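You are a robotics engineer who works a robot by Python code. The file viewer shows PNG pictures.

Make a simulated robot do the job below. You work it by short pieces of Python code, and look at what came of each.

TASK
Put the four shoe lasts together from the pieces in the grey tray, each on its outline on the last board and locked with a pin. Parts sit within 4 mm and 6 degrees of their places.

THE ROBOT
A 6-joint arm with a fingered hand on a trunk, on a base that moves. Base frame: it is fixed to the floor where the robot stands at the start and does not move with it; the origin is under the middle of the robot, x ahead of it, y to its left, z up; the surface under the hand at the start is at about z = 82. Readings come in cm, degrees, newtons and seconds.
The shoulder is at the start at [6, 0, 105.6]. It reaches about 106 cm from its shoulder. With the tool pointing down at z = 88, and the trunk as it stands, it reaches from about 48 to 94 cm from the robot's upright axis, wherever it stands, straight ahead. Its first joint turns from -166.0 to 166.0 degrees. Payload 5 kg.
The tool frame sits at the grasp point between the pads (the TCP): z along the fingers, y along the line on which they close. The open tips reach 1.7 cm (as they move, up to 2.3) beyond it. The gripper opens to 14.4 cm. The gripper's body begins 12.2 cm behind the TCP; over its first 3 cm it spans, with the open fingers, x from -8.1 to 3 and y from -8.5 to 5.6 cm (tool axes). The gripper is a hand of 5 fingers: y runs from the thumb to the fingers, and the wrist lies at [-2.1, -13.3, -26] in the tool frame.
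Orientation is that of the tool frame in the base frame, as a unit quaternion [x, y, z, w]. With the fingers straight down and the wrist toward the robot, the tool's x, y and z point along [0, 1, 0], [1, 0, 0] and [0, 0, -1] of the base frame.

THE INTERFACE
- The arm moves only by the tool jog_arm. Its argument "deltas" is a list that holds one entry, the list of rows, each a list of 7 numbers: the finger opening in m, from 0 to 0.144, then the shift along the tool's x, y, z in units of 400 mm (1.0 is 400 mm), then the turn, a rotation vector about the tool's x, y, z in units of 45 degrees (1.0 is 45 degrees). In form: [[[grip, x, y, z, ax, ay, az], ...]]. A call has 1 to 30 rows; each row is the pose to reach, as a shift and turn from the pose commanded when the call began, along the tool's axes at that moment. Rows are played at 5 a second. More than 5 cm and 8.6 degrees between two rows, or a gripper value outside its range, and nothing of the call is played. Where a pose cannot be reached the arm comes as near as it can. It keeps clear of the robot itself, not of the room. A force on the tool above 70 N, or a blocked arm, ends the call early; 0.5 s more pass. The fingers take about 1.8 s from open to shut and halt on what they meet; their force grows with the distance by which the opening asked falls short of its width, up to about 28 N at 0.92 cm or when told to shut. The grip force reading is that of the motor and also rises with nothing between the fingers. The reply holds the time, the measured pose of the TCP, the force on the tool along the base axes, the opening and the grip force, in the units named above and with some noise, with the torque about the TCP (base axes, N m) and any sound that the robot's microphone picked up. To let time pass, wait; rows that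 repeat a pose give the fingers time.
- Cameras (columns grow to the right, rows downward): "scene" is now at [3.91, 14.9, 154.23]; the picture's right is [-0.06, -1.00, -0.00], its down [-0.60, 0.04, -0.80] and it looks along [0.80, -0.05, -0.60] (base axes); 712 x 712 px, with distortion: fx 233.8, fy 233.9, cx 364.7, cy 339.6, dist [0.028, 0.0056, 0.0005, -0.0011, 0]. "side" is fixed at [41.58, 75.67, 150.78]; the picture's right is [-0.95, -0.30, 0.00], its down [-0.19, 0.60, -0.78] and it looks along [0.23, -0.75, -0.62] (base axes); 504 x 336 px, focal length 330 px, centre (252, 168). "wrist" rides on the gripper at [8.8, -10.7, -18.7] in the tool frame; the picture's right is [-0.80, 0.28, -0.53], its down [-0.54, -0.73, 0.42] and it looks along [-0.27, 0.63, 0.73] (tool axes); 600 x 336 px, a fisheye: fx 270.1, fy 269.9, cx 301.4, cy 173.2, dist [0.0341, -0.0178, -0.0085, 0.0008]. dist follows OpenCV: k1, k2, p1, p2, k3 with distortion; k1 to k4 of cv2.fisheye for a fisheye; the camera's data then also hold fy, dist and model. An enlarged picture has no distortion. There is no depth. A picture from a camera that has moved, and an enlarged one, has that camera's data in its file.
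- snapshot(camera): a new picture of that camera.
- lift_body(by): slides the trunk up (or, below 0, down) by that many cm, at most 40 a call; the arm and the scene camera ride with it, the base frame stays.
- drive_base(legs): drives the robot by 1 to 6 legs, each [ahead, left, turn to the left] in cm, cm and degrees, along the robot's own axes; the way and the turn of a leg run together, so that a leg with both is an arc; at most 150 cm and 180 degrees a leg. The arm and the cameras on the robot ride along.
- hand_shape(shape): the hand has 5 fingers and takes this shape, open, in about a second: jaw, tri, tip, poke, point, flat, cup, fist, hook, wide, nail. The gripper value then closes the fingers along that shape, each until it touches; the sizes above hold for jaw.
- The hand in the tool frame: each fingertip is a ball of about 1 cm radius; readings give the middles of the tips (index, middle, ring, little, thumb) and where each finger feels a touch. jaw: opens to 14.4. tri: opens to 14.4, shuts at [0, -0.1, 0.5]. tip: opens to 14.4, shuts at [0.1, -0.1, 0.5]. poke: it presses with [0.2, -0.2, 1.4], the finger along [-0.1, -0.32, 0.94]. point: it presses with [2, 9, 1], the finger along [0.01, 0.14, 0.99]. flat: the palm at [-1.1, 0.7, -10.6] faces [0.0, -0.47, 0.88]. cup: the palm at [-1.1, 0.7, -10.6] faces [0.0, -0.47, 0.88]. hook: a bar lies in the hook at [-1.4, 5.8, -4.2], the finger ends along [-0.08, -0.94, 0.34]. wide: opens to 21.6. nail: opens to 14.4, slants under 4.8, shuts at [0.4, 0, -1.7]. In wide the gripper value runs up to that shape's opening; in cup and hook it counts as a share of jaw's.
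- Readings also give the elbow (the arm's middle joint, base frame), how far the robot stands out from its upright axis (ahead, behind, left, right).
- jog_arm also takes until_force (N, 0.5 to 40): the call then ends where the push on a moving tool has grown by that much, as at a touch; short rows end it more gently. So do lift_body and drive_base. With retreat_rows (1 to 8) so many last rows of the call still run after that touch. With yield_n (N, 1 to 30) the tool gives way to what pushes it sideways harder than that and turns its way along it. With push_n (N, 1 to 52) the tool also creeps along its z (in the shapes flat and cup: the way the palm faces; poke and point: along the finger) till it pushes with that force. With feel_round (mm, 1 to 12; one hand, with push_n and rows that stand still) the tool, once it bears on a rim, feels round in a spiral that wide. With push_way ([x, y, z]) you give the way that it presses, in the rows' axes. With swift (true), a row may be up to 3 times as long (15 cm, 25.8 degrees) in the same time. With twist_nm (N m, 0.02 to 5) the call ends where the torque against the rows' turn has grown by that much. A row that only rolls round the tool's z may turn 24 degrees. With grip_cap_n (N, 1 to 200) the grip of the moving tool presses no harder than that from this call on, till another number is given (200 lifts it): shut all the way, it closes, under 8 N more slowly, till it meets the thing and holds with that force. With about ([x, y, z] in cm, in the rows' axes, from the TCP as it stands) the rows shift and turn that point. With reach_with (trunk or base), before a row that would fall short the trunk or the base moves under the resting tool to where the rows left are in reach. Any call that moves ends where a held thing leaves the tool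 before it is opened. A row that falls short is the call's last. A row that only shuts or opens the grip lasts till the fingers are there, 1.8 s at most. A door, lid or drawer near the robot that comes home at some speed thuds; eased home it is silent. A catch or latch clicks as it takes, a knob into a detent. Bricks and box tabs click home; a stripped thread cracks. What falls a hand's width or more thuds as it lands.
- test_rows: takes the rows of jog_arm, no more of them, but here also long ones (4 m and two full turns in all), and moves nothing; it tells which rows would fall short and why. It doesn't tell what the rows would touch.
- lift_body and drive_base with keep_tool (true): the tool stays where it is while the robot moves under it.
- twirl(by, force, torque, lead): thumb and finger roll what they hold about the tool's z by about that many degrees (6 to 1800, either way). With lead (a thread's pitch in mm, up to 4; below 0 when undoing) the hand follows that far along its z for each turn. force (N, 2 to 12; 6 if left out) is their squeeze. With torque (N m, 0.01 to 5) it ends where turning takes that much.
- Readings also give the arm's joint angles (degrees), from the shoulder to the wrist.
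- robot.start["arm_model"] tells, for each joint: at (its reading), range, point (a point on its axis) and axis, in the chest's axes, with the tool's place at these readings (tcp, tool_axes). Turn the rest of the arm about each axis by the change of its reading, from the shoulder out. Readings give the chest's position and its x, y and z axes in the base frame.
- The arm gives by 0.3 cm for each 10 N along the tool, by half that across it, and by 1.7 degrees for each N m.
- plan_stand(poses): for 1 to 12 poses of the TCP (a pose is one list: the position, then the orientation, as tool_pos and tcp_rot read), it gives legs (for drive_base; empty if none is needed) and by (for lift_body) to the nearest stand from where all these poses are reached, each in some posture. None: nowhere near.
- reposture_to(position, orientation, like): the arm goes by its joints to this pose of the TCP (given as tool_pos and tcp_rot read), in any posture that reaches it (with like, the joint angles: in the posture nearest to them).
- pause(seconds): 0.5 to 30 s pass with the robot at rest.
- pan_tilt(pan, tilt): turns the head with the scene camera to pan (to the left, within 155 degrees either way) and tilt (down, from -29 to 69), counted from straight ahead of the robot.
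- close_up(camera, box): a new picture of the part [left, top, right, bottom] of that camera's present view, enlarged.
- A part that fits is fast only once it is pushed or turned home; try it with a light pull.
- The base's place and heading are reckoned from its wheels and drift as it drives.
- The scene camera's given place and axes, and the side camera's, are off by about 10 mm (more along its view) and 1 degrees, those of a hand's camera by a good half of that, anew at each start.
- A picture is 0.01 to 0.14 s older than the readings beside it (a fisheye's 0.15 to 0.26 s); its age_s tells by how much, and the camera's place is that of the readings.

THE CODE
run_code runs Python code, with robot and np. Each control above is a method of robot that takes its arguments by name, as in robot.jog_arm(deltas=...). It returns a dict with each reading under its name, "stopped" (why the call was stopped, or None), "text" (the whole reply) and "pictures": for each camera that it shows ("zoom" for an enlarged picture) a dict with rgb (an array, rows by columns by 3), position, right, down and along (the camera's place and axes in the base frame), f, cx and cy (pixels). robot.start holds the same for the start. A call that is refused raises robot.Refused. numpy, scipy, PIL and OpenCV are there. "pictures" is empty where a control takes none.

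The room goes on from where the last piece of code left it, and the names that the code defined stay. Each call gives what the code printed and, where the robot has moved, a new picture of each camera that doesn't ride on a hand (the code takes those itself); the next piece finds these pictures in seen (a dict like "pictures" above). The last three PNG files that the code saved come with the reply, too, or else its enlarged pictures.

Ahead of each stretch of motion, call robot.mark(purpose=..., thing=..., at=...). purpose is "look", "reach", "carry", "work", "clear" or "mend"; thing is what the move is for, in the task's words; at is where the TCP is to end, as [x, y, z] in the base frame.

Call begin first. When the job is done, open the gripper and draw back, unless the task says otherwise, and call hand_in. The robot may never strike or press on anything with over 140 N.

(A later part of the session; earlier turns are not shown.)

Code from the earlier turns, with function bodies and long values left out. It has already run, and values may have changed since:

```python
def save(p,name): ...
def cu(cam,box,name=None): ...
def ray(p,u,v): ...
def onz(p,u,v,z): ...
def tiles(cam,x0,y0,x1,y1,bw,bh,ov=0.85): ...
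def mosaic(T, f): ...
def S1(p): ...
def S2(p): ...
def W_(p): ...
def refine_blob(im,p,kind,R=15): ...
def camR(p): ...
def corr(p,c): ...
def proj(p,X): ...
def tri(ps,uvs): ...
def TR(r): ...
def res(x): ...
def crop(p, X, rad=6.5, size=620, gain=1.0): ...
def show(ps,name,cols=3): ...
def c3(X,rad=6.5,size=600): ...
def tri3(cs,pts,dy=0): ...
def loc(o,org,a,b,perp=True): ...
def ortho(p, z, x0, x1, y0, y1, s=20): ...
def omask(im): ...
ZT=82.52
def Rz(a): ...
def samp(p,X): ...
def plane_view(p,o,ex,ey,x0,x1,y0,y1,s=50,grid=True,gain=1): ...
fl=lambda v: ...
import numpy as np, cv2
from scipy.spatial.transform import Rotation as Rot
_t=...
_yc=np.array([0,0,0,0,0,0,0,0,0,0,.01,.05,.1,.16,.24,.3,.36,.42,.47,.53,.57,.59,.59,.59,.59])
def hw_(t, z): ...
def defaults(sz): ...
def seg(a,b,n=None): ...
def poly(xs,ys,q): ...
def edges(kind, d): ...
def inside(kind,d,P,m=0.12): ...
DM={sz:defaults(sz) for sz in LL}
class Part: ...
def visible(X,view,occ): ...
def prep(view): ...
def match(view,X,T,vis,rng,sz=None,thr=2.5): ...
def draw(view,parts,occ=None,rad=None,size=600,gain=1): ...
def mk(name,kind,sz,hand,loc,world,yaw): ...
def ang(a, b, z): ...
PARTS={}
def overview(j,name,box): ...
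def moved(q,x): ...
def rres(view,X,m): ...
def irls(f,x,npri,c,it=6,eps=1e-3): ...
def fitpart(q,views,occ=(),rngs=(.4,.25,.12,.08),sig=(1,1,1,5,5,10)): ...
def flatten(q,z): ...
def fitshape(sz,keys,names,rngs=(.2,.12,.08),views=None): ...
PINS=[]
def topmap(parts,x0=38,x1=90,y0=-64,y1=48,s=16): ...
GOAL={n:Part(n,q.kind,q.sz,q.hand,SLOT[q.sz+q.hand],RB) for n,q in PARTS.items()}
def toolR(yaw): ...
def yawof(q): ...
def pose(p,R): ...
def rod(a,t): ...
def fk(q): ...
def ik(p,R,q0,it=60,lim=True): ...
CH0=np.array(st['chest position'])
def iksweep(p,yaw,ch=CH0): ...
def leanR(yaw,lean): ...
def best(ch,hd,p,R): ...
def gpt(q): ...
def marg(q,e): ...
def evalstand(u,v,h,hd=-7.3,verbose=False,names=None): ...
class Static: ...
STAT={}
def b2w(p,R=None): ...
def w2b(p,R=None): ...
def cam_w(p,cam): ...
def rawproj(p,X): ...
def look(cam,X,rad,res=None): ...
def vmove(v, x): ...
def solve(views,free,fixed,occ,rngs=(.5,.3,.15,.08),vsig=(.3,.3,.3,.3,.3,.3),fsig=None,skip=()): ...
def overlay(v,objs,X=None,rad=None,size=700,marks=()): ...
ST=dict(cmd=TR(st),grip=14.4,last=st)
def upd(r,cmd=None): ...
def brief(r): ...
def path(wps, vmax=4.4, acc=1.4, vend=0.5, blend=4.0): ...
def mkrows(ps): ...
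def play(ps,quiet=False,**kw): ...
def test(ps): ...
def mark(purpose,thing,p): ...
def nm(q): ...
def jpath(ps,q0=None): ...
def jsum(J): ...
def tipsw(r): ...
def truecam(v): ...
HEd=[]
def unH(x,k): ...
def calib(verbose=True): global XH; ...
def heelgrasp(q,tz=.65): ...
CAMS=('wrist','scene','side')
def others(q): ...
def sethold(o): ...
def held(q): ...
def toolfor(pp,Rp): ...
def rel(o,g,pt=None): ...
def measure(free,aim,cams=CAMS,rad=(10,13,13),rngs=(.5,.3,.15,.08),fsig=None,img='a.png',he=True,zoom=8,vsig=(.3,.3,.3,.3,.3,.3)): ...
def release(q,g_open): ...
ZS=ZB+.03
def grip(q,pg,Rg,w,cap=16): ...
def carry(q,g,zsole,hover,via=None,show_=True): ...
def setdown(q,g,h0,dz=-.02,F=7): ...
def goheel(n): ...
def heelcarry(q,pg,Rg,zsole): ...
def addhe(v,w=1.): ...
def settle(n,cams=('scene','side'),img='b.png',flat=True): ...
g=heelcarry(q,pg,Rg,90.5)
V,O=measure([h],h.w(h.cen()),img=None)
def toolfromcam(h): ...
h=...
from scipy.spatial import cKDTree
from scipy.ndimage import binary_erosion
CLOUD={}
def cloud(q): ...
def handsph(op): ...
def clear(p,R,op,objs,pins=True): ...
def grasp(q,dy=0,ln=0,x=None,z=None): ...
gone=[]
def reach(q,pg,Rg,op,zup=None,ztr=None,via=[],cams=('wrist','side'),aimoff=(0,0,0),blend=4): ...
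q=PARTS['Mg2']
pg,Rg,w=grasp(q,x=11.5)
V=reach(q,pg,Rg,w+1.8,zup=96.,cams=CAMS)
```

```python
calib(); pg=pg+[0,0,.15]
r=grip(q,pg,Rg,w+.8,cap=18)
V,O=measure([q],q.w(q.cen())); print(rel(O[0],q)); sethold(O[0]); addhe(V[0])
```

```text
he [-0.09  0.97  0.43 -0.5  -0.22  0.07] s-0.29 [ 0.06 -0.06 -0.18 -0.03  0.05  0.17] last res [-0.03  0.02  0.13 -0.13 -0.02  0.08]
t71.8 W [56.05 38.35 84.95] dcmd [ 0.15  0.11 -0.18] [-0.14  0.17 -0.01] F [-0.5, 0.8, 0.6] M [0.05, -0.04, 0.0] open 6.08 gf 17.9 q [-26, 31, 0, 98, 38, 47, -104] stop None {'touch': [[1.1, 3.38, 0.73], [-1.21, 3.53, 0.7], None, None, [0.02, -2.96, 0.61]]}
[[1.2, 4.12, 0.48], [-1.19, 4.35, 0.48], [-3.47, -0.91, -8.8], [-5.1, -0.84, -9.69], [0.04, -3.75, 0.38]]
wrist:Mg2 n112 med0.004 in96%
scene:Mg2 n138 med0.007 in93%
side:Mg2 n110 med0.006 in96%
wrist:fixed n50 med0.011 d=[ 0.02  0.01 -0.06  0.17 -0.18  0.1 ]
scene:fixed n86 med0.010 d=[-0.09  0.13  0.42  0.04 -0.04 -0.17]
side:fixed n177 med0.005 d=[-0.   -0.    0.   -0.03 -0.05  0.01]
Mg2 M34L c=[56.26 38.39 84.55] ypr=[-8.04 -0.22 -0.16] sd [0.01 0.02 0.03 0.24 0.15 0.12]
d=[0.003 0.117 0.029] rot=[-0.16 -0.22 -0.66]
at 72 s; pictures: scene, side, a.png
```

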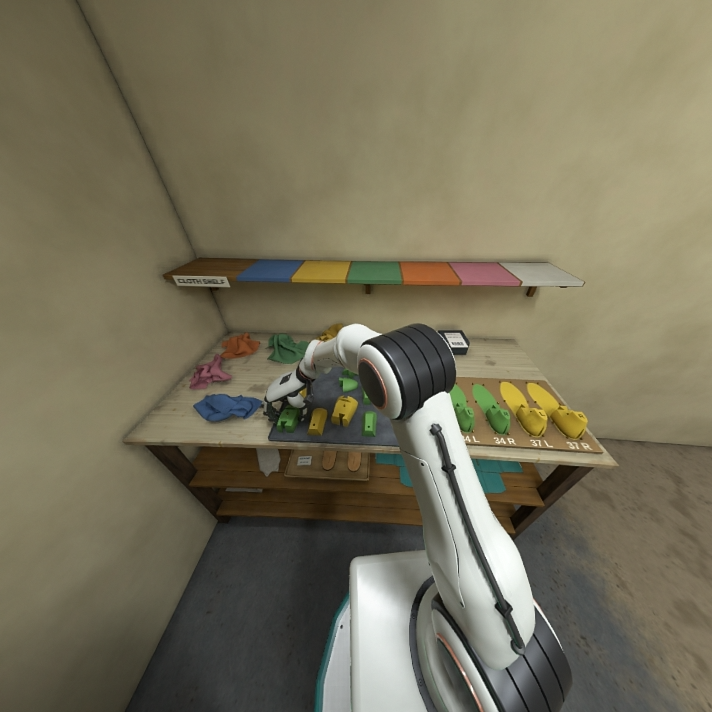

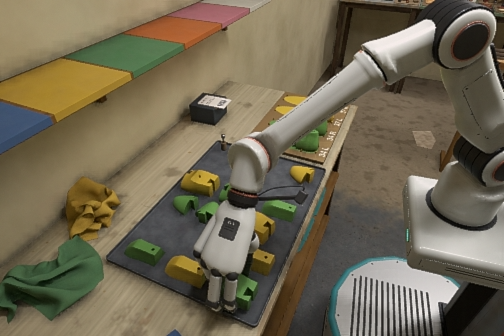

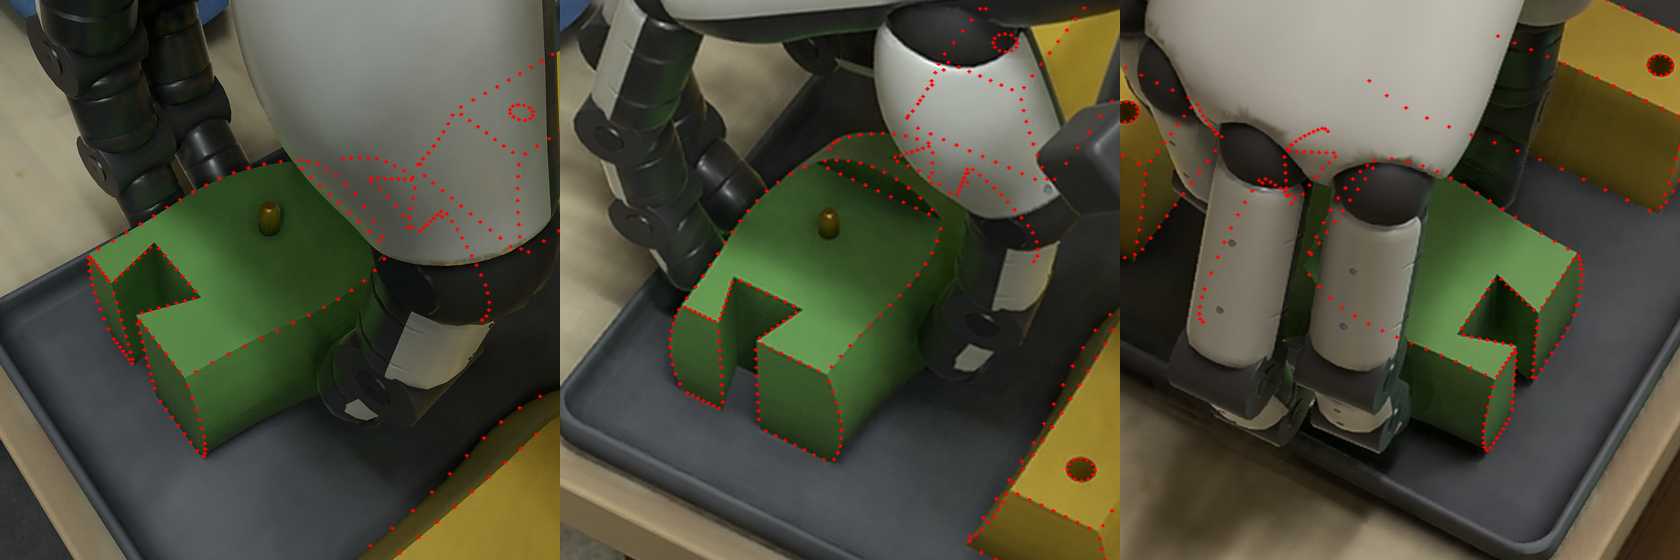

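```python
def partner(q,kind): return [p for p in PARTS.values() if p.kind==kind and p.sz==q.sz and p.hand==q.hand][0]
def jointpt(q):
    d=DM[q.sz]
    return {'M':np.array([d['xf']+.85,-d['to'],0]),'T':np.array([d['xf']+d['lm']+.09-.8,d['fo'],0]),'B':np.array([d['xf']+4.75*d['s'],-.2,d['hs']])}[q.kind]*q.mir
def mate(q,t):
    # goal of q on its partner t (flat on the board), yaw eased toward the outline
    t=t.copy(); flatten(t,ZS); G=GOAL[q.name]; J=jointpt(q); jw=t.w(J); far=np.array([DM[q.sz]['xf']+DM[q.sz]['lm']+(3 if q.kind=='T' else 0),J[1],0])
    dv=G.w(far)-jw; yw=np.degrees(np.arctan2(dv[1],dv[0])); y=yawof(t)+np.clip((yw-yawof(t))*.5,-.5,.5)
    g=q.copy(); g.R=Rz(y); g.p=jw-g.R@J; return g
PARTS['HgL']=settle('HgL',cams=('scene',),img=None) if False else PARTS['HgL']; flatten(PARTS['HgL'],ZS)
t=partner(q,'H'); g=mate(q,t); d=DM[q.sz]
r=carry(q,g,90.3,d['hs']+.5)
def meas2(q,t,img='a.png',rngs=(.5,.3,.15,.08),zoom=6):
    h=held(q); t=t.copy(); J=jointpt(q)
    V,O=measure([h,t],h.w(J)+[0,0,.5]+h.R[:,0]*1.,fsig=[(1,1,1,5,5,10),(.3,.3,.02,.1,.1,2)],img=img,rngs=rngs,zoom=zoom,rad=(10,12,12))
    sethold(O[0]); PARTS[t.name]=O[1]; addhe(V[0]); g=mate(q,O[1]); print('JOINT',rel(O[0],g,J),' partner',rel(O[1],GOAL[t.name],J)); return O[1],g,g.R.T@(O[0].w(J)-g.w(J))
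t,g,e=meas2(q,t)
```

```text
20 end [  35.   38.   77.    1.  102. -159.] min [ -26.   18.   77.   -0.   48. -159.] max [ 35.  38. 105.  37. 104. -99.] maxstep 5 err 0.00 sv 8.9
t77.0 W [ 57.95 -22.18  90.45] dcmd [-0.02  0.34 -0.08] [-0.09  0.08 -0.06] F [-1.0, 0.6, -1.9] M [0.01, 0.03, -0.01] open 5.95 gf 18.3 q [34, 38, 0, 78, 1, 102, -158] stop None {'touch': [[1.06, 3.29, 0.66], [-1.27, 3.55, 0.69], None, None, [-0.08, -3.0, 0.6]]}
wrist:Mg2 n111 med0.007 in94%
wrist:HgL n90 med0.013 in93%
scene:Mg2 n156 med0.009 in96%
scene:HgL n75 med0.009 in91%
side:Mg2 n112 med0.012 in74%
side:HgL n97 med0.014 in89%
wrist:fixed n110 med0.004 d=[-0.21 -0.09  0.07 -0.02 -0.12 -0.08]
scene:fixed n166 med0.007 d=[-0.23  0.07  0.25  0.07 -0.3  -0.16]
side:fixed n335 med0.008 d=[-0.    0.01 -0.   -0.02 -0.04 -0.  ]
Mg2 M34L c=[ 58.26 -22.2   89.7 ] ypr=[-7.    1.23  0.57] sd [0.01 0.02 0.02 0.17 0.13 0.11]
HgL H34L c=[ 50.93 -21.44  86.63] ypr=[-6.91  0.02 -0.02] sd [0.01 0.01 0.01 0.09 0.08 0.15]
JOINT d=[-0.133  0.155  4.328] rot=[0.57 1.23 0.04]  partner d=[ 0.017 -0.012 -0.006] rot=[-0.02  0.02  0.35]
at 77 s; pictures: scene, side, a.png
```

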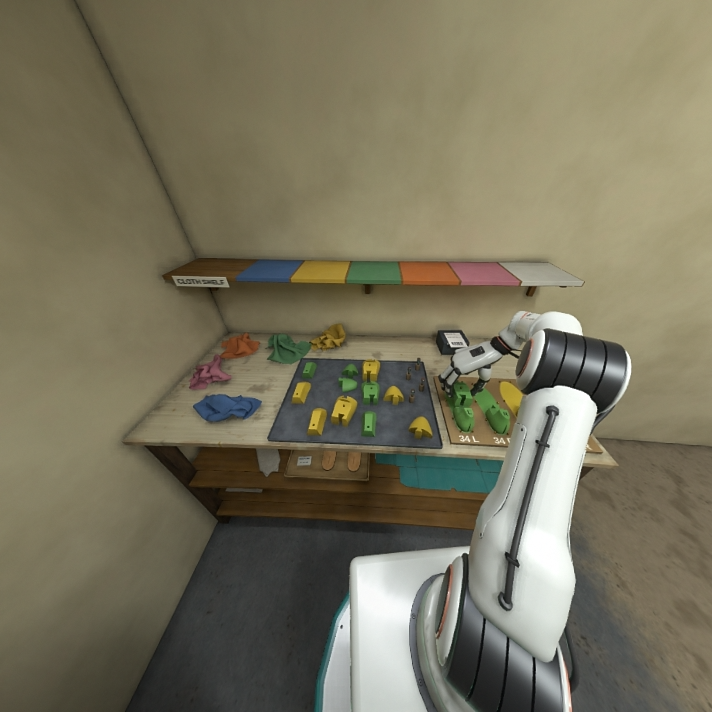

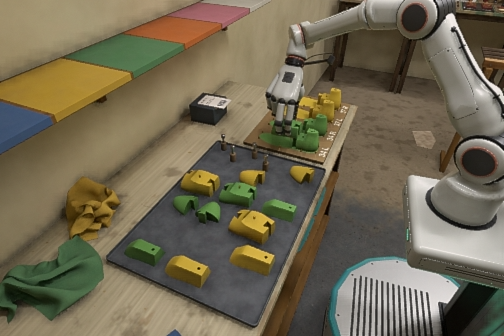

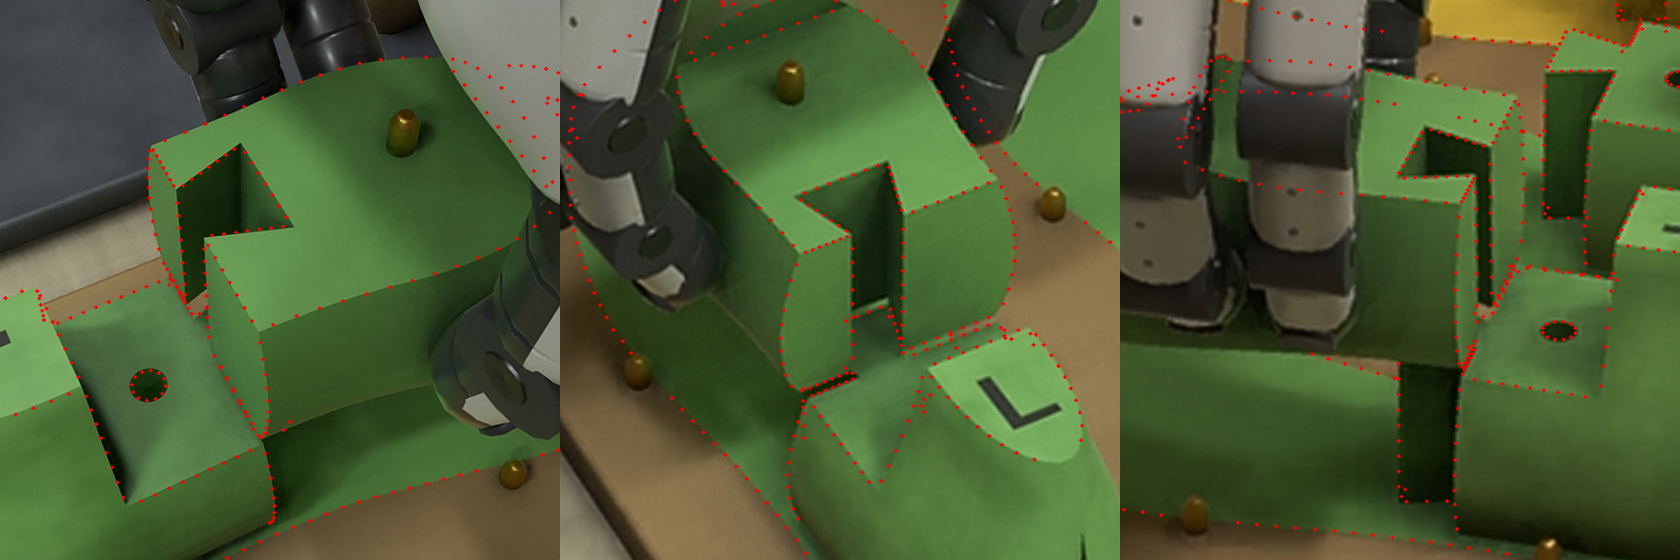

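```python
def align(q,g,z,n=2,**kw):
    cw=b2w(*ST['cmd']); pf,Rf=toolfor(g.p+[0,0,z],g.R); mark('carry',nm(q),toolfor(g.p,g.R)[0]); dR=Rot.from_matrix(Rf@cw[1].T).as_rotvec()
    ps=[(cw[0]+(pf-cw[0])*u,Rot.from_rotvec(dR*u).as_matrix()@cw[1],0) for u in np.arange(1,n+1)/n]
    return play(ps,**kw)
r=align(q,g,d['hs']+.17)
t,g,e=meas2(q,t,rngs=(.25,.15,.08),zoom=4)
```

```text
t77.9 W [ 58.05 -22.57  90.41] dcmd [ 0.02  0.08 -0.05] [-0.24  0.01 -0.02] F [-0.6, -0.7, -1.5] M [-0.05, 0.0, 0.04] open 5.95 gf 17.8 q [34, 37, 0, 79, 2, 100, -158] stop None {'touch': [[1.09, 3.28, 0.79], [-1.31, 3.54, 0.66], None, None, [-0.05, -2.99, 0.56]]}
wrist:Mg2 n62 med0.020 in74%
wrist:HgL n40 med0.018 in78%
scene:Mg2 n159 med0.007 in93%
scene:HgL n77 med0.008 in94%
side:Mg2 n117 med0.014 in85%
side:HgL n100 med0.009 in97%
wrist:fixed n61 med0.020 d=[-0.11  0.09 -0.1   0.13  0.03 -0.03]
scene:fixed n173 med0.006 d=[-0.26  0.11  0.29  0.   -0.19 -0.16]
side:fixed n331 med0.008 d=[-0.01  0.04  0.01 -0.02 -0.08  0.02]
Mg2 M34L c=[ 58.28 -22.51  89.77] ypr=[-7.14  0.09 -0.51] sd [0.02 0.02 0.02 0.18 0.15 0.14]
HgL H34L c=[ 50.94 -21.44  86.63] ypr=[-6.78  0.04 -0.03] sd [0.02 0.02 0.01 0.09 0.08 0.19]
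JOINT d=[-0.04  -0.188  4.319] rot=[-0.51  0.09 -0.12]  partner d=[ 0.022 -0.001 -0.013] rot=[-0.03  0.04  0.48]
at 78 s; pictures: scene, side, a.png
```

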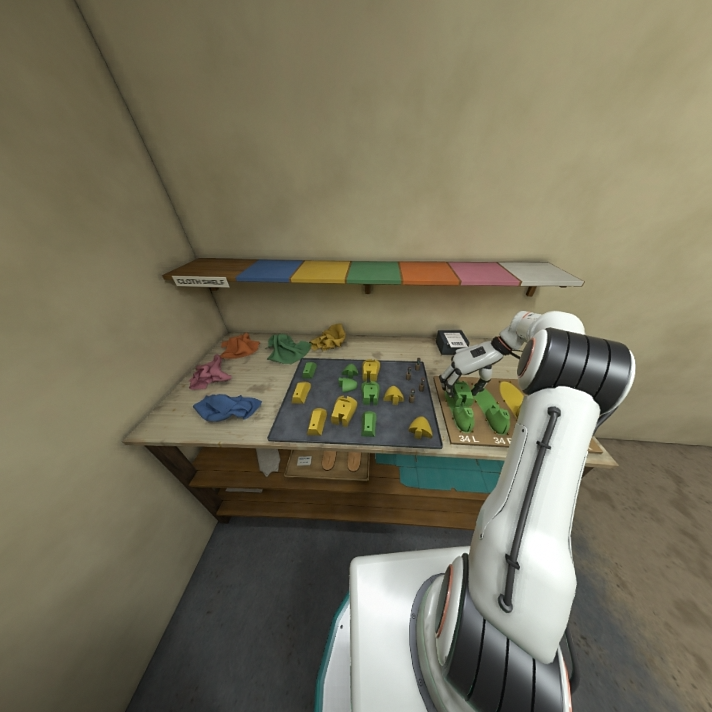

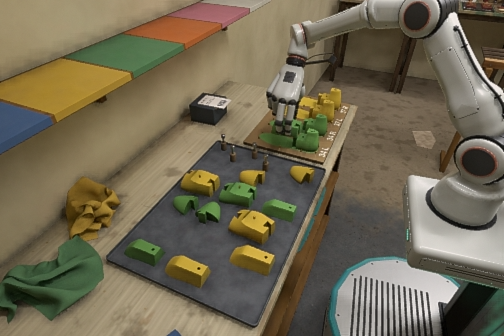

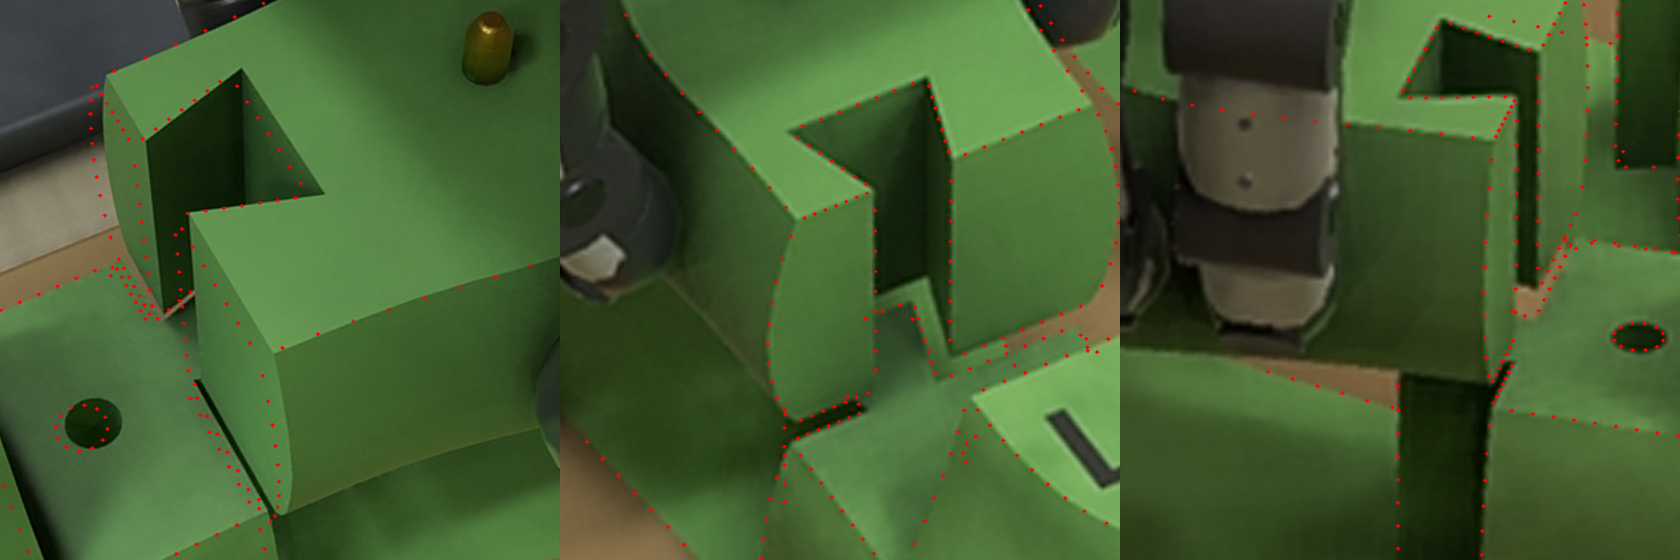

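```python
HEd.pop()
def meas2(q,t,img='a.png',rngs=(.6,.4,.25,.15,.08),zoom=4.5,reuse=False):
    h=held(q); t=t.copy(); J=jointpt(q); fs=[(1,1,1,5,5,10),(.3,.3,.02,.1,.1,2)]
    if reuse:
        fixed=[p for p in PARTS.values() if p.name not in (q.name,t.name)]
        V,O,info=solve(ST['vs'],[h,t],fixed+list(STAT.values()),[],rngs=rngs,fsig=fs); print('\n'.join(info))
    else: V,O=measure([h,t],h.w(J)+[0,0,.5]+h.R[:,0]*1.,fsig=fs,img=img,rngs=rngs,zoom=zoom,rad=(10,12,12))
    sethold(O[0]); PARTS[t.name]=O[1]; addhe(V[0]); g=mate(q,O[1]); print('JOINT',rel(O[0],g,J),' partner',rel(O[1],GOAL[t.name],J)); return O[1],g,g.R.T@(O[0].w(J)-g.w(J))
t,g,e=meas2(q,t,reuse=True)
r=robot.pause(seconds=1); upd(r); brief(r)
t,g,e=meas2(q,t)
```

```text
wrist:Mg2 n112 med0.005 in98%
wrist:HgL n97 med0.013 in95%
scene:Mg2 n159 med0.007 in95%
scene:HgL n77 med0.007 in94%
side:Mg2 n118 med0.016 in86%
side:HgL n99 med0.009 in95%
wrist:fixed n102 med0.003 d=[-0.29  0.11 -0.08 -0.02  0.09  0.07]
scene:fixed n173 med0.006 d=[-0.26  0.12  0.3   0.   -0.17 -0.15]
side:fixed n332 med0.008 d=[-0.01  0.04  0.02 -0.02 -0.08  0.02]
JOINT d=[-0.04  -0.182  4.328] rot=[-0.46  0.12 -0.05]  partner d=[ 0.02  -0.001 -0.012] rot=[-0.05  0.03  0.51]
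t78.9 W [ 58.05 -22.55  90.39] dcmd [ 0.02  0.1  -0.07] [-0.12  0.12  0.09] F [-0.2, -1.1, -0.9] M [-0.02, 0.02, 0.04] open 5.95 gf 18.3 q [34, 37, 0, 79, 2, 100, -158] stop None {'touch': [[1.09, 3.32, 0.74], [-1.33, 3.54, 0.71], None, None, [-0.12, -2.94, 0.58]]}
wrist:Mg2 n111 med0.008 in98%
wrist:HgL n95 med0.012 in96%
scene:Mg2 n161 med0.005 in95%
scene:HgL n74 med0.007 in92%
side:Mg2 n118 med0.014 in77%
side:HgL n98 med0.010 in94%
wrist:fixed n106 med0.004 d=[-0.26  0.15 -0.02 -0.01 -0.07  0.04]
scene:fixed n175 med0.005 d=[-0.26  0.12  0.31  0.01 -0.17 -0.17]
side:fixed n340 med0.007 d=[-0.01  0.05  0.02 -0.01 -0.09  0.01]
Mg2 M34L c=[ 58.3  -22.41  89.81] ypr=[-7.07  0.02 -0.35] sd [0.01 0.02 0.02 0.17 0.12 0.1 ]
HgL H34L c=[ 50.94 -21.44  86.63] ypr=[-6.81  0.03 -0.05] sd [0.01 0.01 0.01 0.08 0.08 0.14]
JOINT d=[-0.032 -0.086  4.356] rot=[-0.35  0.02 -0.05]  partner d=[ 0.024 -0.006 -0.013] rot=[-0.05  0.03  0.45]
at 79 s; pictures: scene, side, a.png
```

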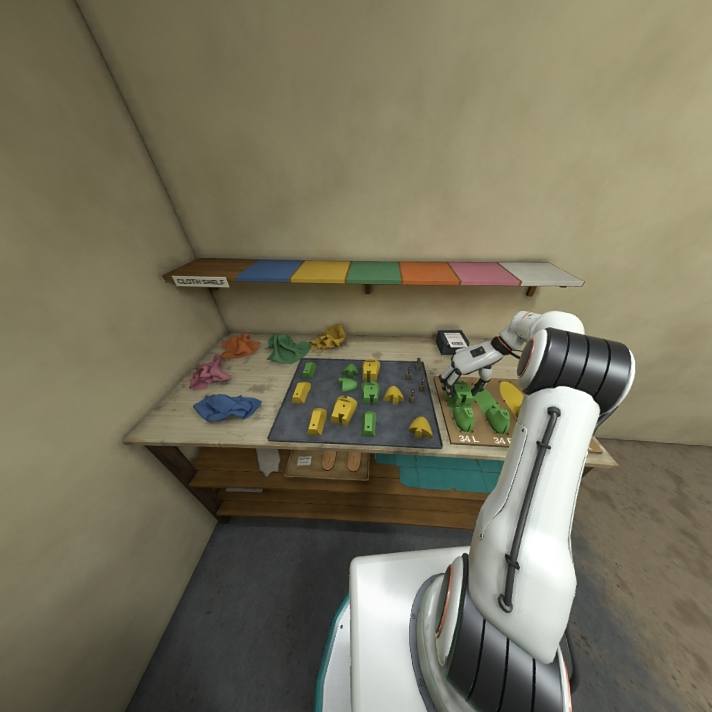

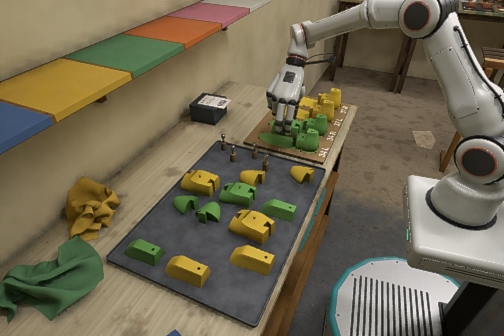

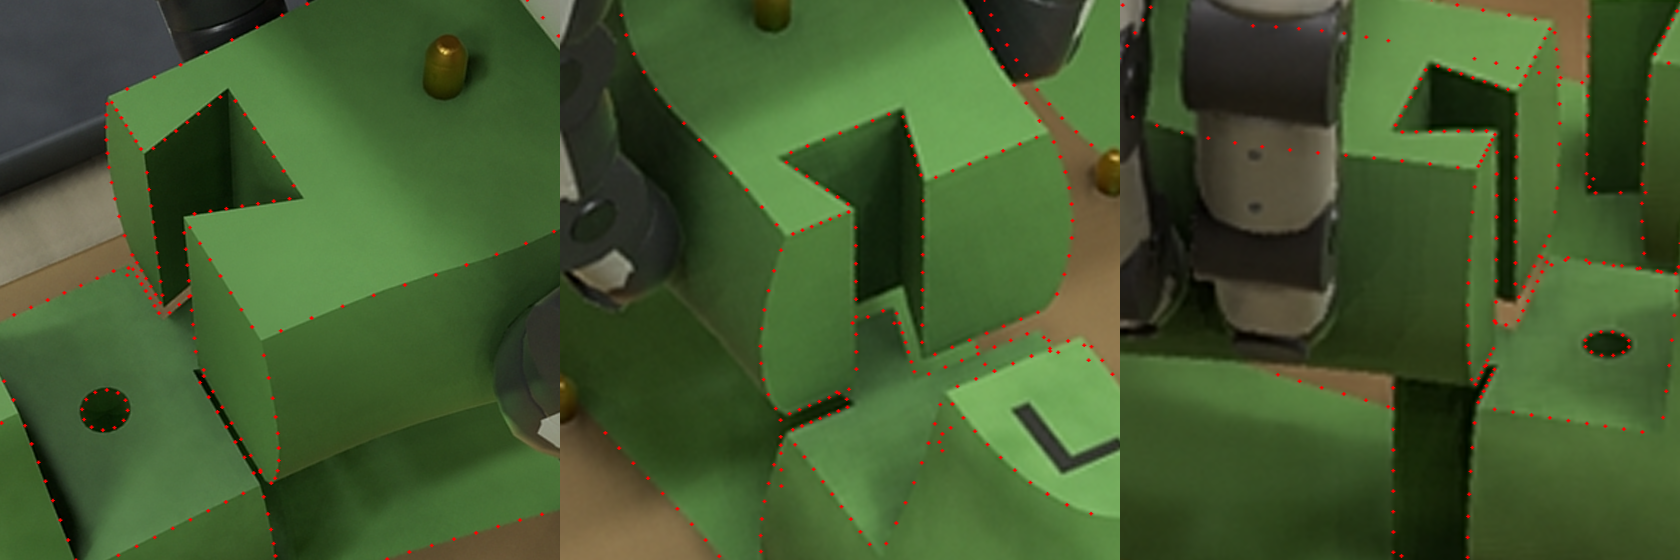

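```python
for k in range(2):
    r=robot.pause(seconds=.8); upd(r); brief(r)
    t,g,e=meas2(q,t,img=None)
```

```text
t79.7 W [ 58.05 -22.55  90.39] dcmd [ 0.02  0.1  -0.07] [-0.12  0.12  0.09] F [-0.2, 0.8, -1.3] M [-0.03, 0.02, 0.01] open 5.95 gf 18.0 q [34, 37, 0, 79, 2, 100, -158] stop None {'touch': [[1.07, 3.34, 0.71], [-1.28, 3.5, 0.72], None, None, [-0.19, -3.05, 0.68]]}
wrist:Mg2 n111 med0.008 in98%
wrist:HgL n96 med0.011 in95%
scene:Mg2 n161 med0.006 in95%
scene:HgL n75 med0.007 in88%
side:Mg2 n119 med0.013 in81%
side:HgL n99 med0.010 in92%
wrist:fixed n106 med0.003 d=[-0.26  0.14 -0.01 -0.04 -0.06  0.03]
scene:fixed n172 med0.005 d=[-0.26  0.12  0.31  0.01 -0.17 -0.17]
side:fixed n338 med0.008 d=[-0.01  0.05  0.02 -0.01 -0.1   0.02]
Mg2 M34L c=[ 58.3  -22.41  89.82] ypr=[-7.08  0.02 -0.35] sd [0.01 0.02 0.02 0.16 0.12 0.1 ]
HgL H34L c=[ 50.93 -21.44  86.63] ypr=[-6.82  0.03 -0.05] sd [0.01 0.01 0.01 0.08 0.08 0.14]
JOINT d=[-0.032 -0.085  4.362] rot=[-0.35  0.02 -0.04]  partner d=[ 0.023 -0.004 -0.013] rot=[-0.05  0.03  0.44]
t80.5 W [ 58.05 -22.55  90.39] dcmd [ 0.02  0.1  -0.07] [-0.12  0.12  0.09] F [1.0, 0.3, -2.1] M [0.01, 0.04, -0.04] open 5.95 gf 17.9 q [34, 37, 0, 79, 2, 100, -158] stop None {'touch': [[1.04, 3.3, 0.67], [-1.22, 3.53, 0.72], None, None, [-0.11, -2.99, 0.57]]}
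wrist:Mg2 n111 med0.008 in98%
wrist:HgL n95 med0.011 in96%
scene:Mg2 n161 med0.006 in95%
scene:HgL n75 med0.007 in89%
side:Mg2 n119 med0.013 in82%
side:HgL n99 med0.010 in92%
wrist:fixed n106 med0.003 d=[-0.26  0.14 -0.01 -0.03 -0.07  0.02]
scene:fixed n174 med0.005 d=[-0.26  0.12  0.32  0.02 -0.18 -0.18]
side:fixed n337 med0.008 d=[-0.01  0.05  0.02 -0.01 -0.1   0.02]
Mg2 M34L c=[ 58.3  -22.41  89.82] ypr=[-7.08  0.02 -0.35] sd [0.01 0.02 0.02 0.17 0.12 0.1 ]
HgL H34L c=[ 50.93 -21.44  86.63] ypr=[-6.82  0.03 -0.04] sd [0.01 0.01 0.01 0.08 0.08 0.14]
JOINT d=[-0.032 -0.087  4.362] rot=[-0.35  0.02 -0.04]  partner d=[ 0.022 -0.004 -0.013] rot=[-0.04  0.03  0.44]
at 80 s; pictures: scene, side, 467_zoom.png, 469_zoom.png, 470_zoom.png
```

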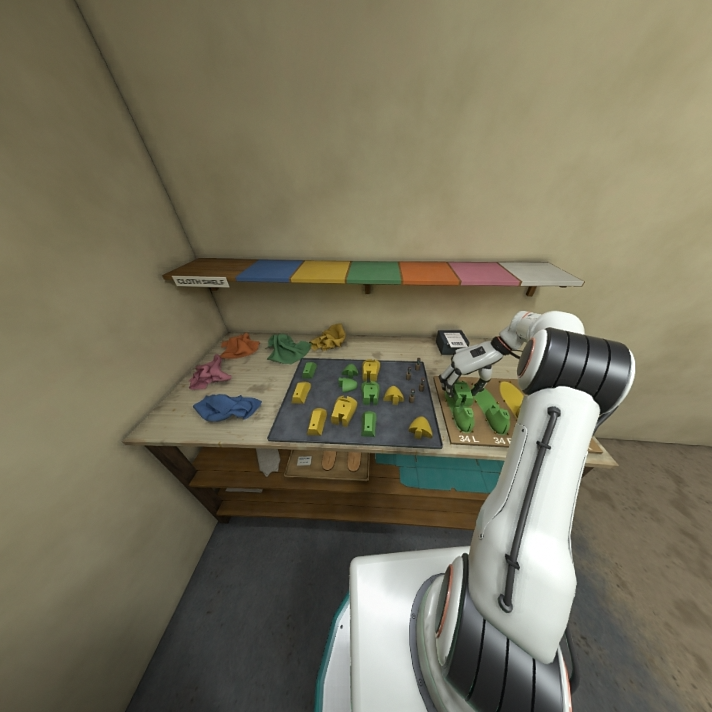

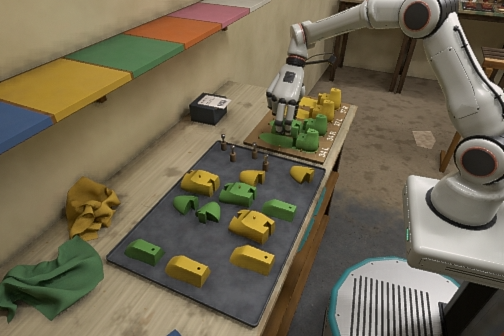

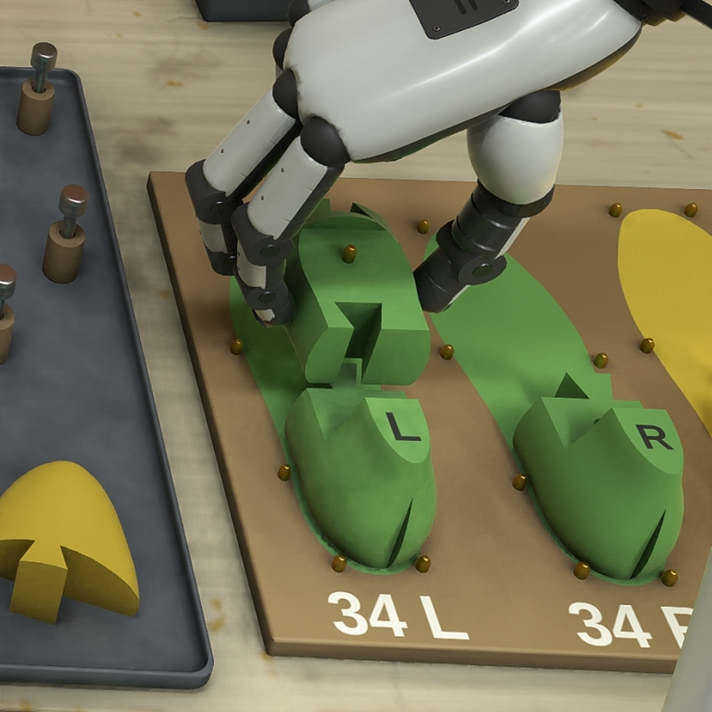

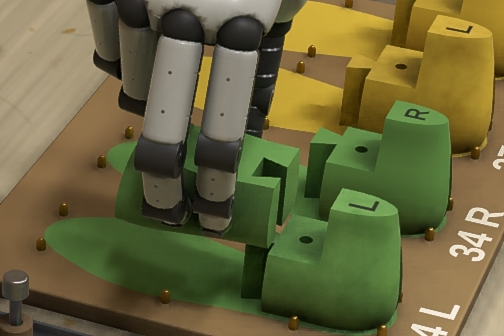

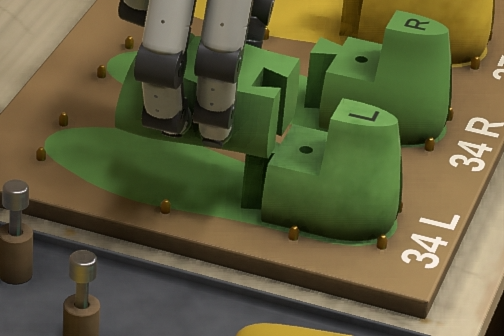

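```python
HEd.pop(); HEd.pop()
def enter(q,g,ztop,depth=.9,F=4,rot=False):
    cw=b2w(*ST['cmd']); h=held(q); J=jointpt(q); e=h.w(J)-g.w(J); z0=e[2]
    if rot: p1,R1=toolfor(g.p+[0,0,z0],g.R)
    else: p1,R1=cw[0]-[e[0],e[1],0],cw[1]
    Rm=Rot.from_matrix([cw[1],R1]).mean().as_matrix(); zs=np.r_[np.linspace(z0,ztop+.12,4)[2:],ztop+.04,ztop-.05,ztop-.15,ztop-.3,np.arange(ztop-.55,ztop-depth-.01,-.35)]
    ps=[((cw[0]+p1)/2,Rm,0),(p1+[0,0,(ztop+.12-z0)/3],R1,0)]+[(p1+[0,0,z-z0],R1,0) for z in zs]
    mark('carry',nm(q),p1-[0,0,z0]); return play(ps,until_force=F)
r=enter(q,g,d['hs'])
t,g,e=meas2(q,t)
```

```text
t82.8 W [ 57.9  -22.54  89.27] dcmd [-0.17  0.04  0.06] [-0.12  0.12 -0.02] F [-0.3, -0.3, -2.1] M [0.02, 0.0, 0.02] open 5.94 gf 18.0 q [34, 38, 0, 80, 2, 98, -158] stop None {'touch': [[1.21, 3.37, 0.59], [-1.32, 3.54, 0.62], None, None, [-0.11, -3.08, 0.6]]}
wrist:Mg2 n118 med0.027 in52%
wrist:HgL n96 med0.017 in84%
scene:Mg2 n142 med0.011 in87%
scene:HgL n65 med0.032 in46%
side:Mg2 n96 med0.023 in67%
side:HgL n93 med0.012 in92%
wrist:fixed n95 med0.008 d=[-0.11  0.16  0.22  0.12 -0.23 -0.1 ]
scene:fixed n153 med0.006 d=[-0.38  0.27  0.53  0.06 -0.02 -0.2 ]
side:fixed n329 med0.009 d=[-0.    0.06  0.04  0.01 -0.1  -0.01]
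Mg2 M34L c=[ 58.35 -22.32  88.71] ypr=[-6.55 -0.35 -0.37] sd [0.01 0.02 0.02 0.21 0.17 0.13]
HgL H34L c=[ 50.93 -21.47  86.62] ypr=[-7.27  0.02 -0.02] sd [0.01 0.01 0.01 0.09 0.08 0.16]
JOINT d=[0.008 0.036 3.233] rot=[-0.37 -0.35  0.49]  partner d=[ 0.027 -0.064 -0.02 ] rot=[-0.02  0.02 -0.  ]
at 83 s; pictures: scene, side, a.png
```

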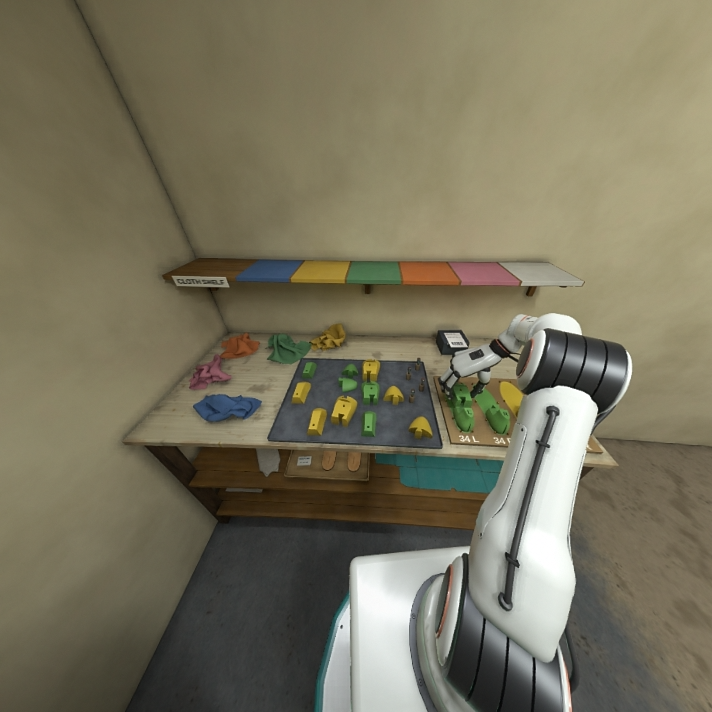

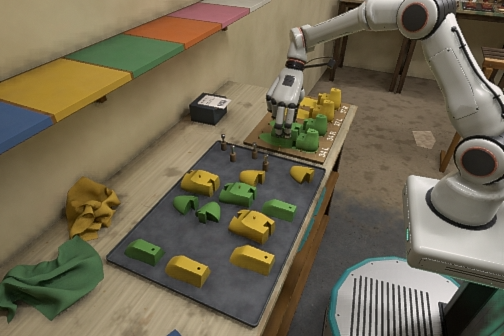

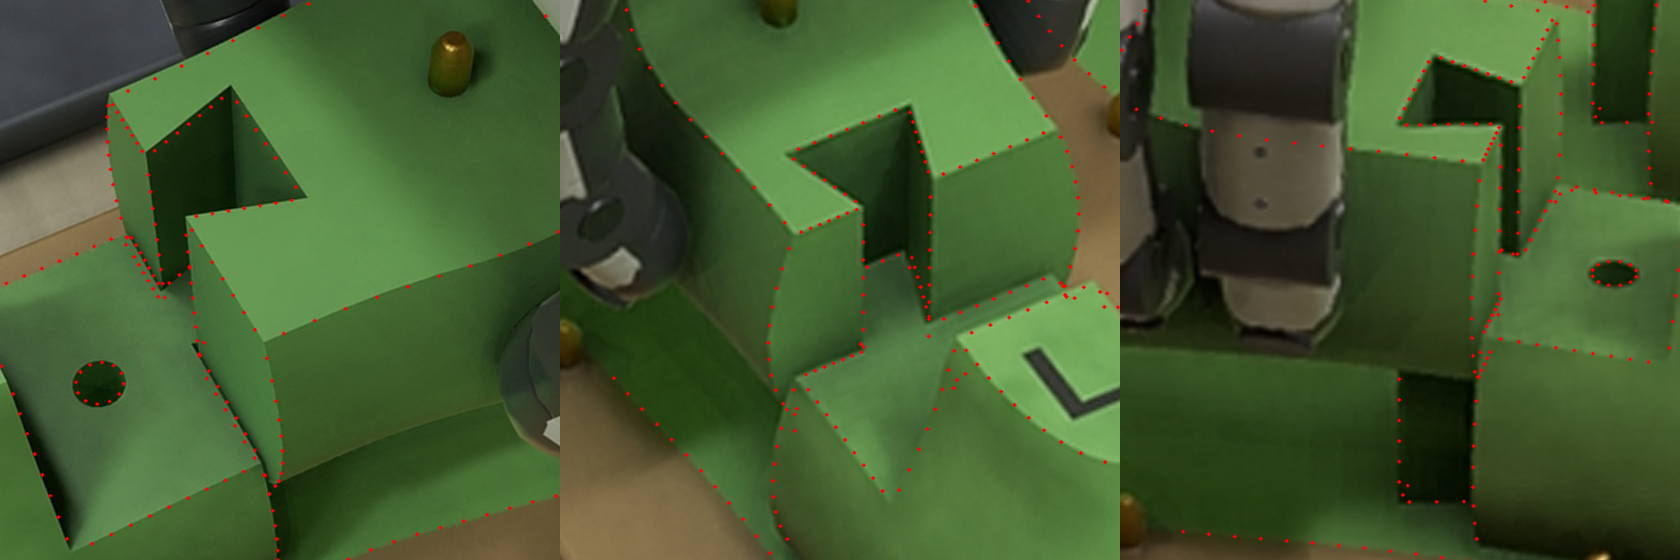

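```python
HEd.pop()
def lower(q,dz,F=6,over=.05,lat=(0,0)):
    cw=b2w(*ST['cmd']); D=dz+over; n=max(int(np.ceil((D-.3)/.5)),1); zs=np.r_[np.linspace(0,D-.3,n+1)[1:],D-.1,D,D]
    mark('carry',nm(q),cw[0]-[0,0,dz]); return play([(cw[0]+[lat[0]*z/D,lat[1]*z/D,-z],cw[1],0) for z in zs],until_force=F)
r=lower(q,e[2])
t,g,e=meas2(q,t,zoom=7)
```

```text
t84.8 W [ 58.05 -22.59  86.09] dcmd [-0.02 -0.01  0.17] [-0.24  0.01 -0.02] F [0.2, -1.5, -0.1] M [0.02, 0.01, -0.01] open 5.94 gf 17.7 q [34, 40, 0, 81, 4, 95, -159] stop None {'touch': [[1.14, 3.31, 0.76], [-1.28, 3.37, 0.7], None, None, [-0.13, -3.08, 0.56]]}
wrist:Mg2 n78 med0.010 in86%
wrist:HgL n109 med0.007 in78%
scene:Mg2 n94 med0.012 in94%
scene:HgL n70 med0.013 in91%
side:Mg2 n62 med0.016 in89%
side:HgL n83 med0.014 in87%
wrist:fixed n49 med0.006 d=[-0.12 -0.01 -0.07 -0.08  0.03 -0.02]
scene:fixed n142 med0.004 d=[-0.18  0.08  0.24 -0.05 -0.15 -0.17]
side:fixed n284 med0.008 d=[ 0.01 -0.02 -0.02 -0.06 -0.02 -0.02]
Mg2 M34L c=[ 58.29 -22.44  85.44] ypr=[-6.97 -0.16 -0.28] sd [0.01 0.01 0.01 0.2  0.17 0.13]
HgL H34L c=[ 50.94 -21.45  86.63] ypr=[-7.49  0.05  0.01] sd [0.01 0.01 0.01 0.09 0.08 0.15]
JOINT d=[-0.049 -0.067 -0.03 ] rot=[-0.28 -0.17  0.2 ]  partner d=[ 0.035 -0.061 -0.011] rot=[ 0.01  0.05 -0.23]
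at 85 s; pictures: scene, side, a.png
```

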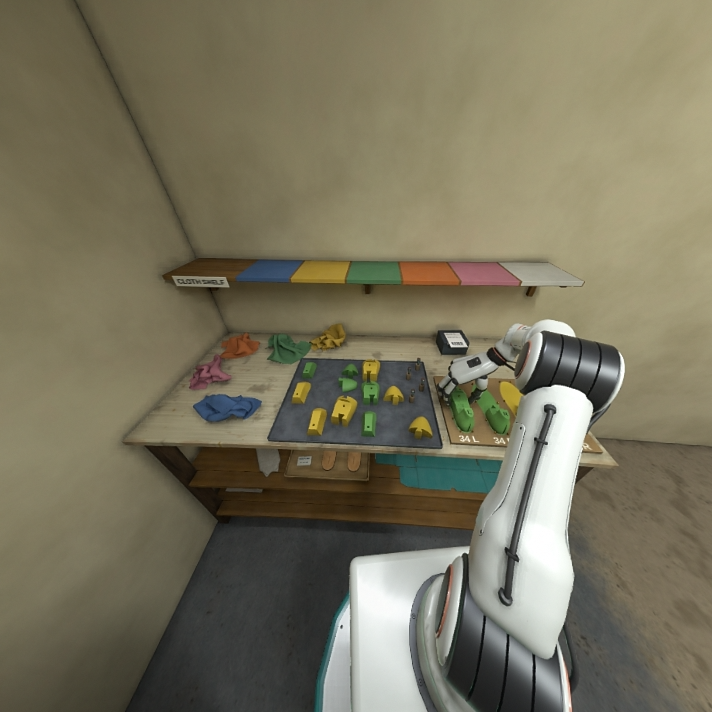

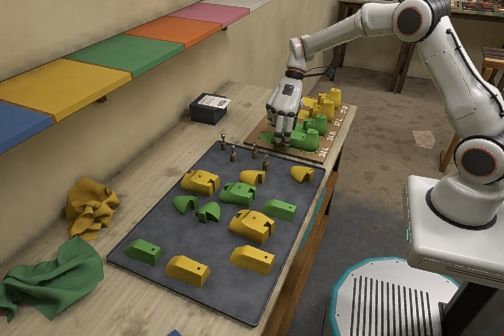

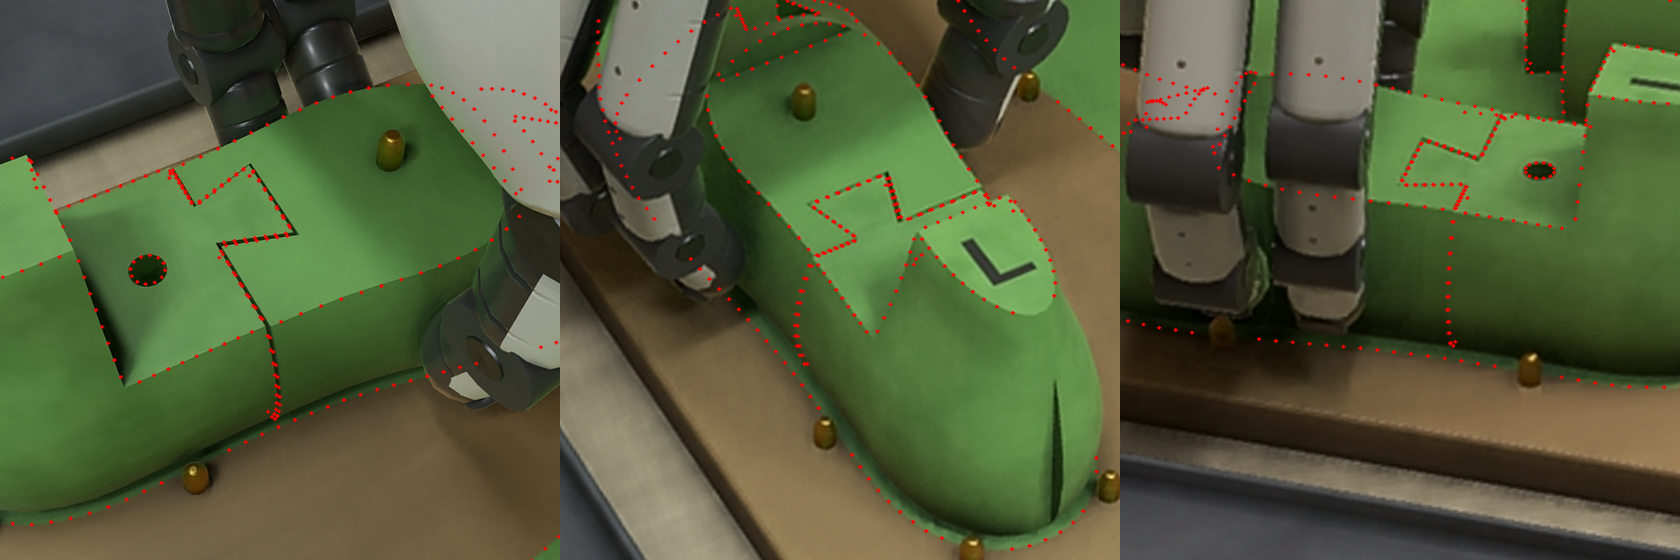

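```python
PARTS[q.name]=held(q); flatten(PARTS[q.name],ZS)
def handsph(op):
    S=[];y=op/2+.9
    for x in (1.25,-1.22):
        K=np.array([[x,y,.6,.95],[x,y+1.3,-1.2,1.1],[x,y+2.2,-4.9,1.15],[x,y+1,-9,1.3]])
        for i in range(3): S+=list(np.linspace(K[i],K[i+1],5))
        S+=[[x+.55,y+.3,1.55,.15],[x-.55,y+.3,1.55,.15]]
    K=np.array([[0,-y-.2,.45,1.0],[0,-y-1.1,-1.65,1.15],[0,-y-1.9,-6.6,1.4]])
    for i in range(2): S+=list(np.linspace(K[i],K[i+1],5))
    S+=[[.55,-y-.7,1.35,.15],[-.55,-y-.7,1.35,.15],[-3.5,-1,-7.9,1.2],[-5.1,-1.1,-8.6,1.2],[-3.8,2,-7.5,1.5],[-6,2,-8,1.5]]
    return np.array(S)
def optgrasp(q,xs,zs,dys=(0,),ln=0,top=4):
    objs=[o for o in PARTS.values() if np.linalg.norm(o.w(o.cen())-q.w(q.cen()))<16]; P=np.vstack([cloud(o) for o in objs])
    for c in PINS+HOLD:
        if c is None: continue
        for z in np.arange(ZT,c[2]+.01,.2):
            a=np.linspace(0,6.28,24); rr=1 if z<85.55 else (.75 if z>87.4 else .33); P=np.vstack([P,np.c_[c[0]+rr*np.cos(a),c[1]+rr*np.sin(a),np.full(24,z)]])
    tr=cKDTree(P); out=[]
    for x in xs:
        for z in zs:
            for dy in dys:
                p,R,w=grasp(q,dy,ln,x,z); b=None
                for m in (.8,1.0,1.2,1.5,1.8):
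                    S=handsph(w+m)
                    for sh in (-.3,-.15,0,.15,.3):
                        X=p+R[:,1]*sh+S[:,:3]@R.T; c=min((tr.query(X+[0,0,u])[0]-S[:,3]).min() for u in (0,.8))
                        if b is None or c>b[0]+.005: b=(round(float(c),2),x,z,dy,m,sh,round(w,2))
                out.append(b)
    return out
HOLD=[np.array([c[0],c[1],85.5]) for c in PINS]
for b in optgrasp(PARTS['Mg1'],(10.5,11,11.5,12),(2.1,2.4,2.7),(-4,)): print(b)
```

```text
(0.11, 10.5, 2.1, -4, 0.8, 0.3, 6.15)
(0.23, 10.5, 2.4, -4, 0.8, 0.3, 6.07)
(0.33, 10.5, 2.7, -4, 1.0, 0.3, 5.98)
(0.14, 11, 2.1, -4, 0.8, 0.3, 6.31)
(0.23, 11, 2.4, -4, 0.8, 0.3, 6.23)
(0.31, 11, 2.7, -4, 1.0, 0.3, 6.13)
(0.16, 11.5, 2.1, -4, 0.8, 0.3, 6.46)
(0.23, 11.5, 2.4, -4, 0.8, 0.3, 6.38)
(0.33, 11.5, 2.7, -4, 1.2, 0.3, 6.25)
(0.23, 12, 2.1, -4, 0.8, 0.3, 6.61)
(0.32, 12, 2.4, -4, 1.0, 0.3, 6.51)
(0.39, 12, 2.7, -4, 1.2, 0.3, 6.33)
at 85 s; pictures: none, as the robot has not moved
```

```python
release(q,7.6); calib()
q=PARTS['Mg1']; pg,Rg,w=grasp(q,-4,0,11.8,2.5)
V=reach(q,pg+Rg[:,1]*.3,Rg,w+1.15,zup=93.,ztr=93.,cams=CAMS)
```

```text
he [-0.12  0.89  0.46 -0.46 -0.25  0.01] s-0.31 [-0.02 -0.13 -0.18 -0.04  0.04  0.1 ] last res [-0.04  0.03  0.07  0.06 -0.05  0.03]
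14 end [   4.   35.   91.   26.   68. -127.] min [   4.   28.   79.    1.   68. -159.] max [  35.   40.   91.   26.  101. -124.] maxstep 5 err 0.00 sv 9.8
t90.2 W [65.38  9.34 85.37] dcmd [ 0.02 -0.15 -0.2 ] [0.08 0.14 0.01] F [-0.2, 0.0, -0.5] M [0.0, 0.01, -0.02] open 7.62 gf 0.1 q [4, 34, 0, 91, 26, 68, -127] stop None {}
[[1.2, 4.73, 0.68], [-1.2, 4.8, 0.51], [-3.4, -1.04, -7.89], [-5.12, -1.19, -8.68], [0.0, -4.9, 0.46]]
wrist:Mg1 n114 med0.004 in97%
scene:Mg1 n162 med0.007 in91%
side:Mg1 n123 med0.010 in91%
wrist:fixed n117 med0.008 d=[ 0.04  0.22  0.02 -0.04 -0.01 -0.11]
scene:fixed n391 med0.008 d=[-0.04  0.21  0.35  0.   -0.12 -0.1 ]
side:fixed n447 med0.010 d=[ 0.    0.   -0.    0.01 -0.    0.  ]
Mg1 M34R c=[65.34  9.09 84.52] ypr=[-7.38 -0.07 -0.03] sd [0.01 0.01 0.01 0.09 0.07 0.08]
d=[ 0.01  -0.004 -0.001] rot=[-0.03 -0.07  0.01]
at 90 s; pictures: scene, side, a.png
```

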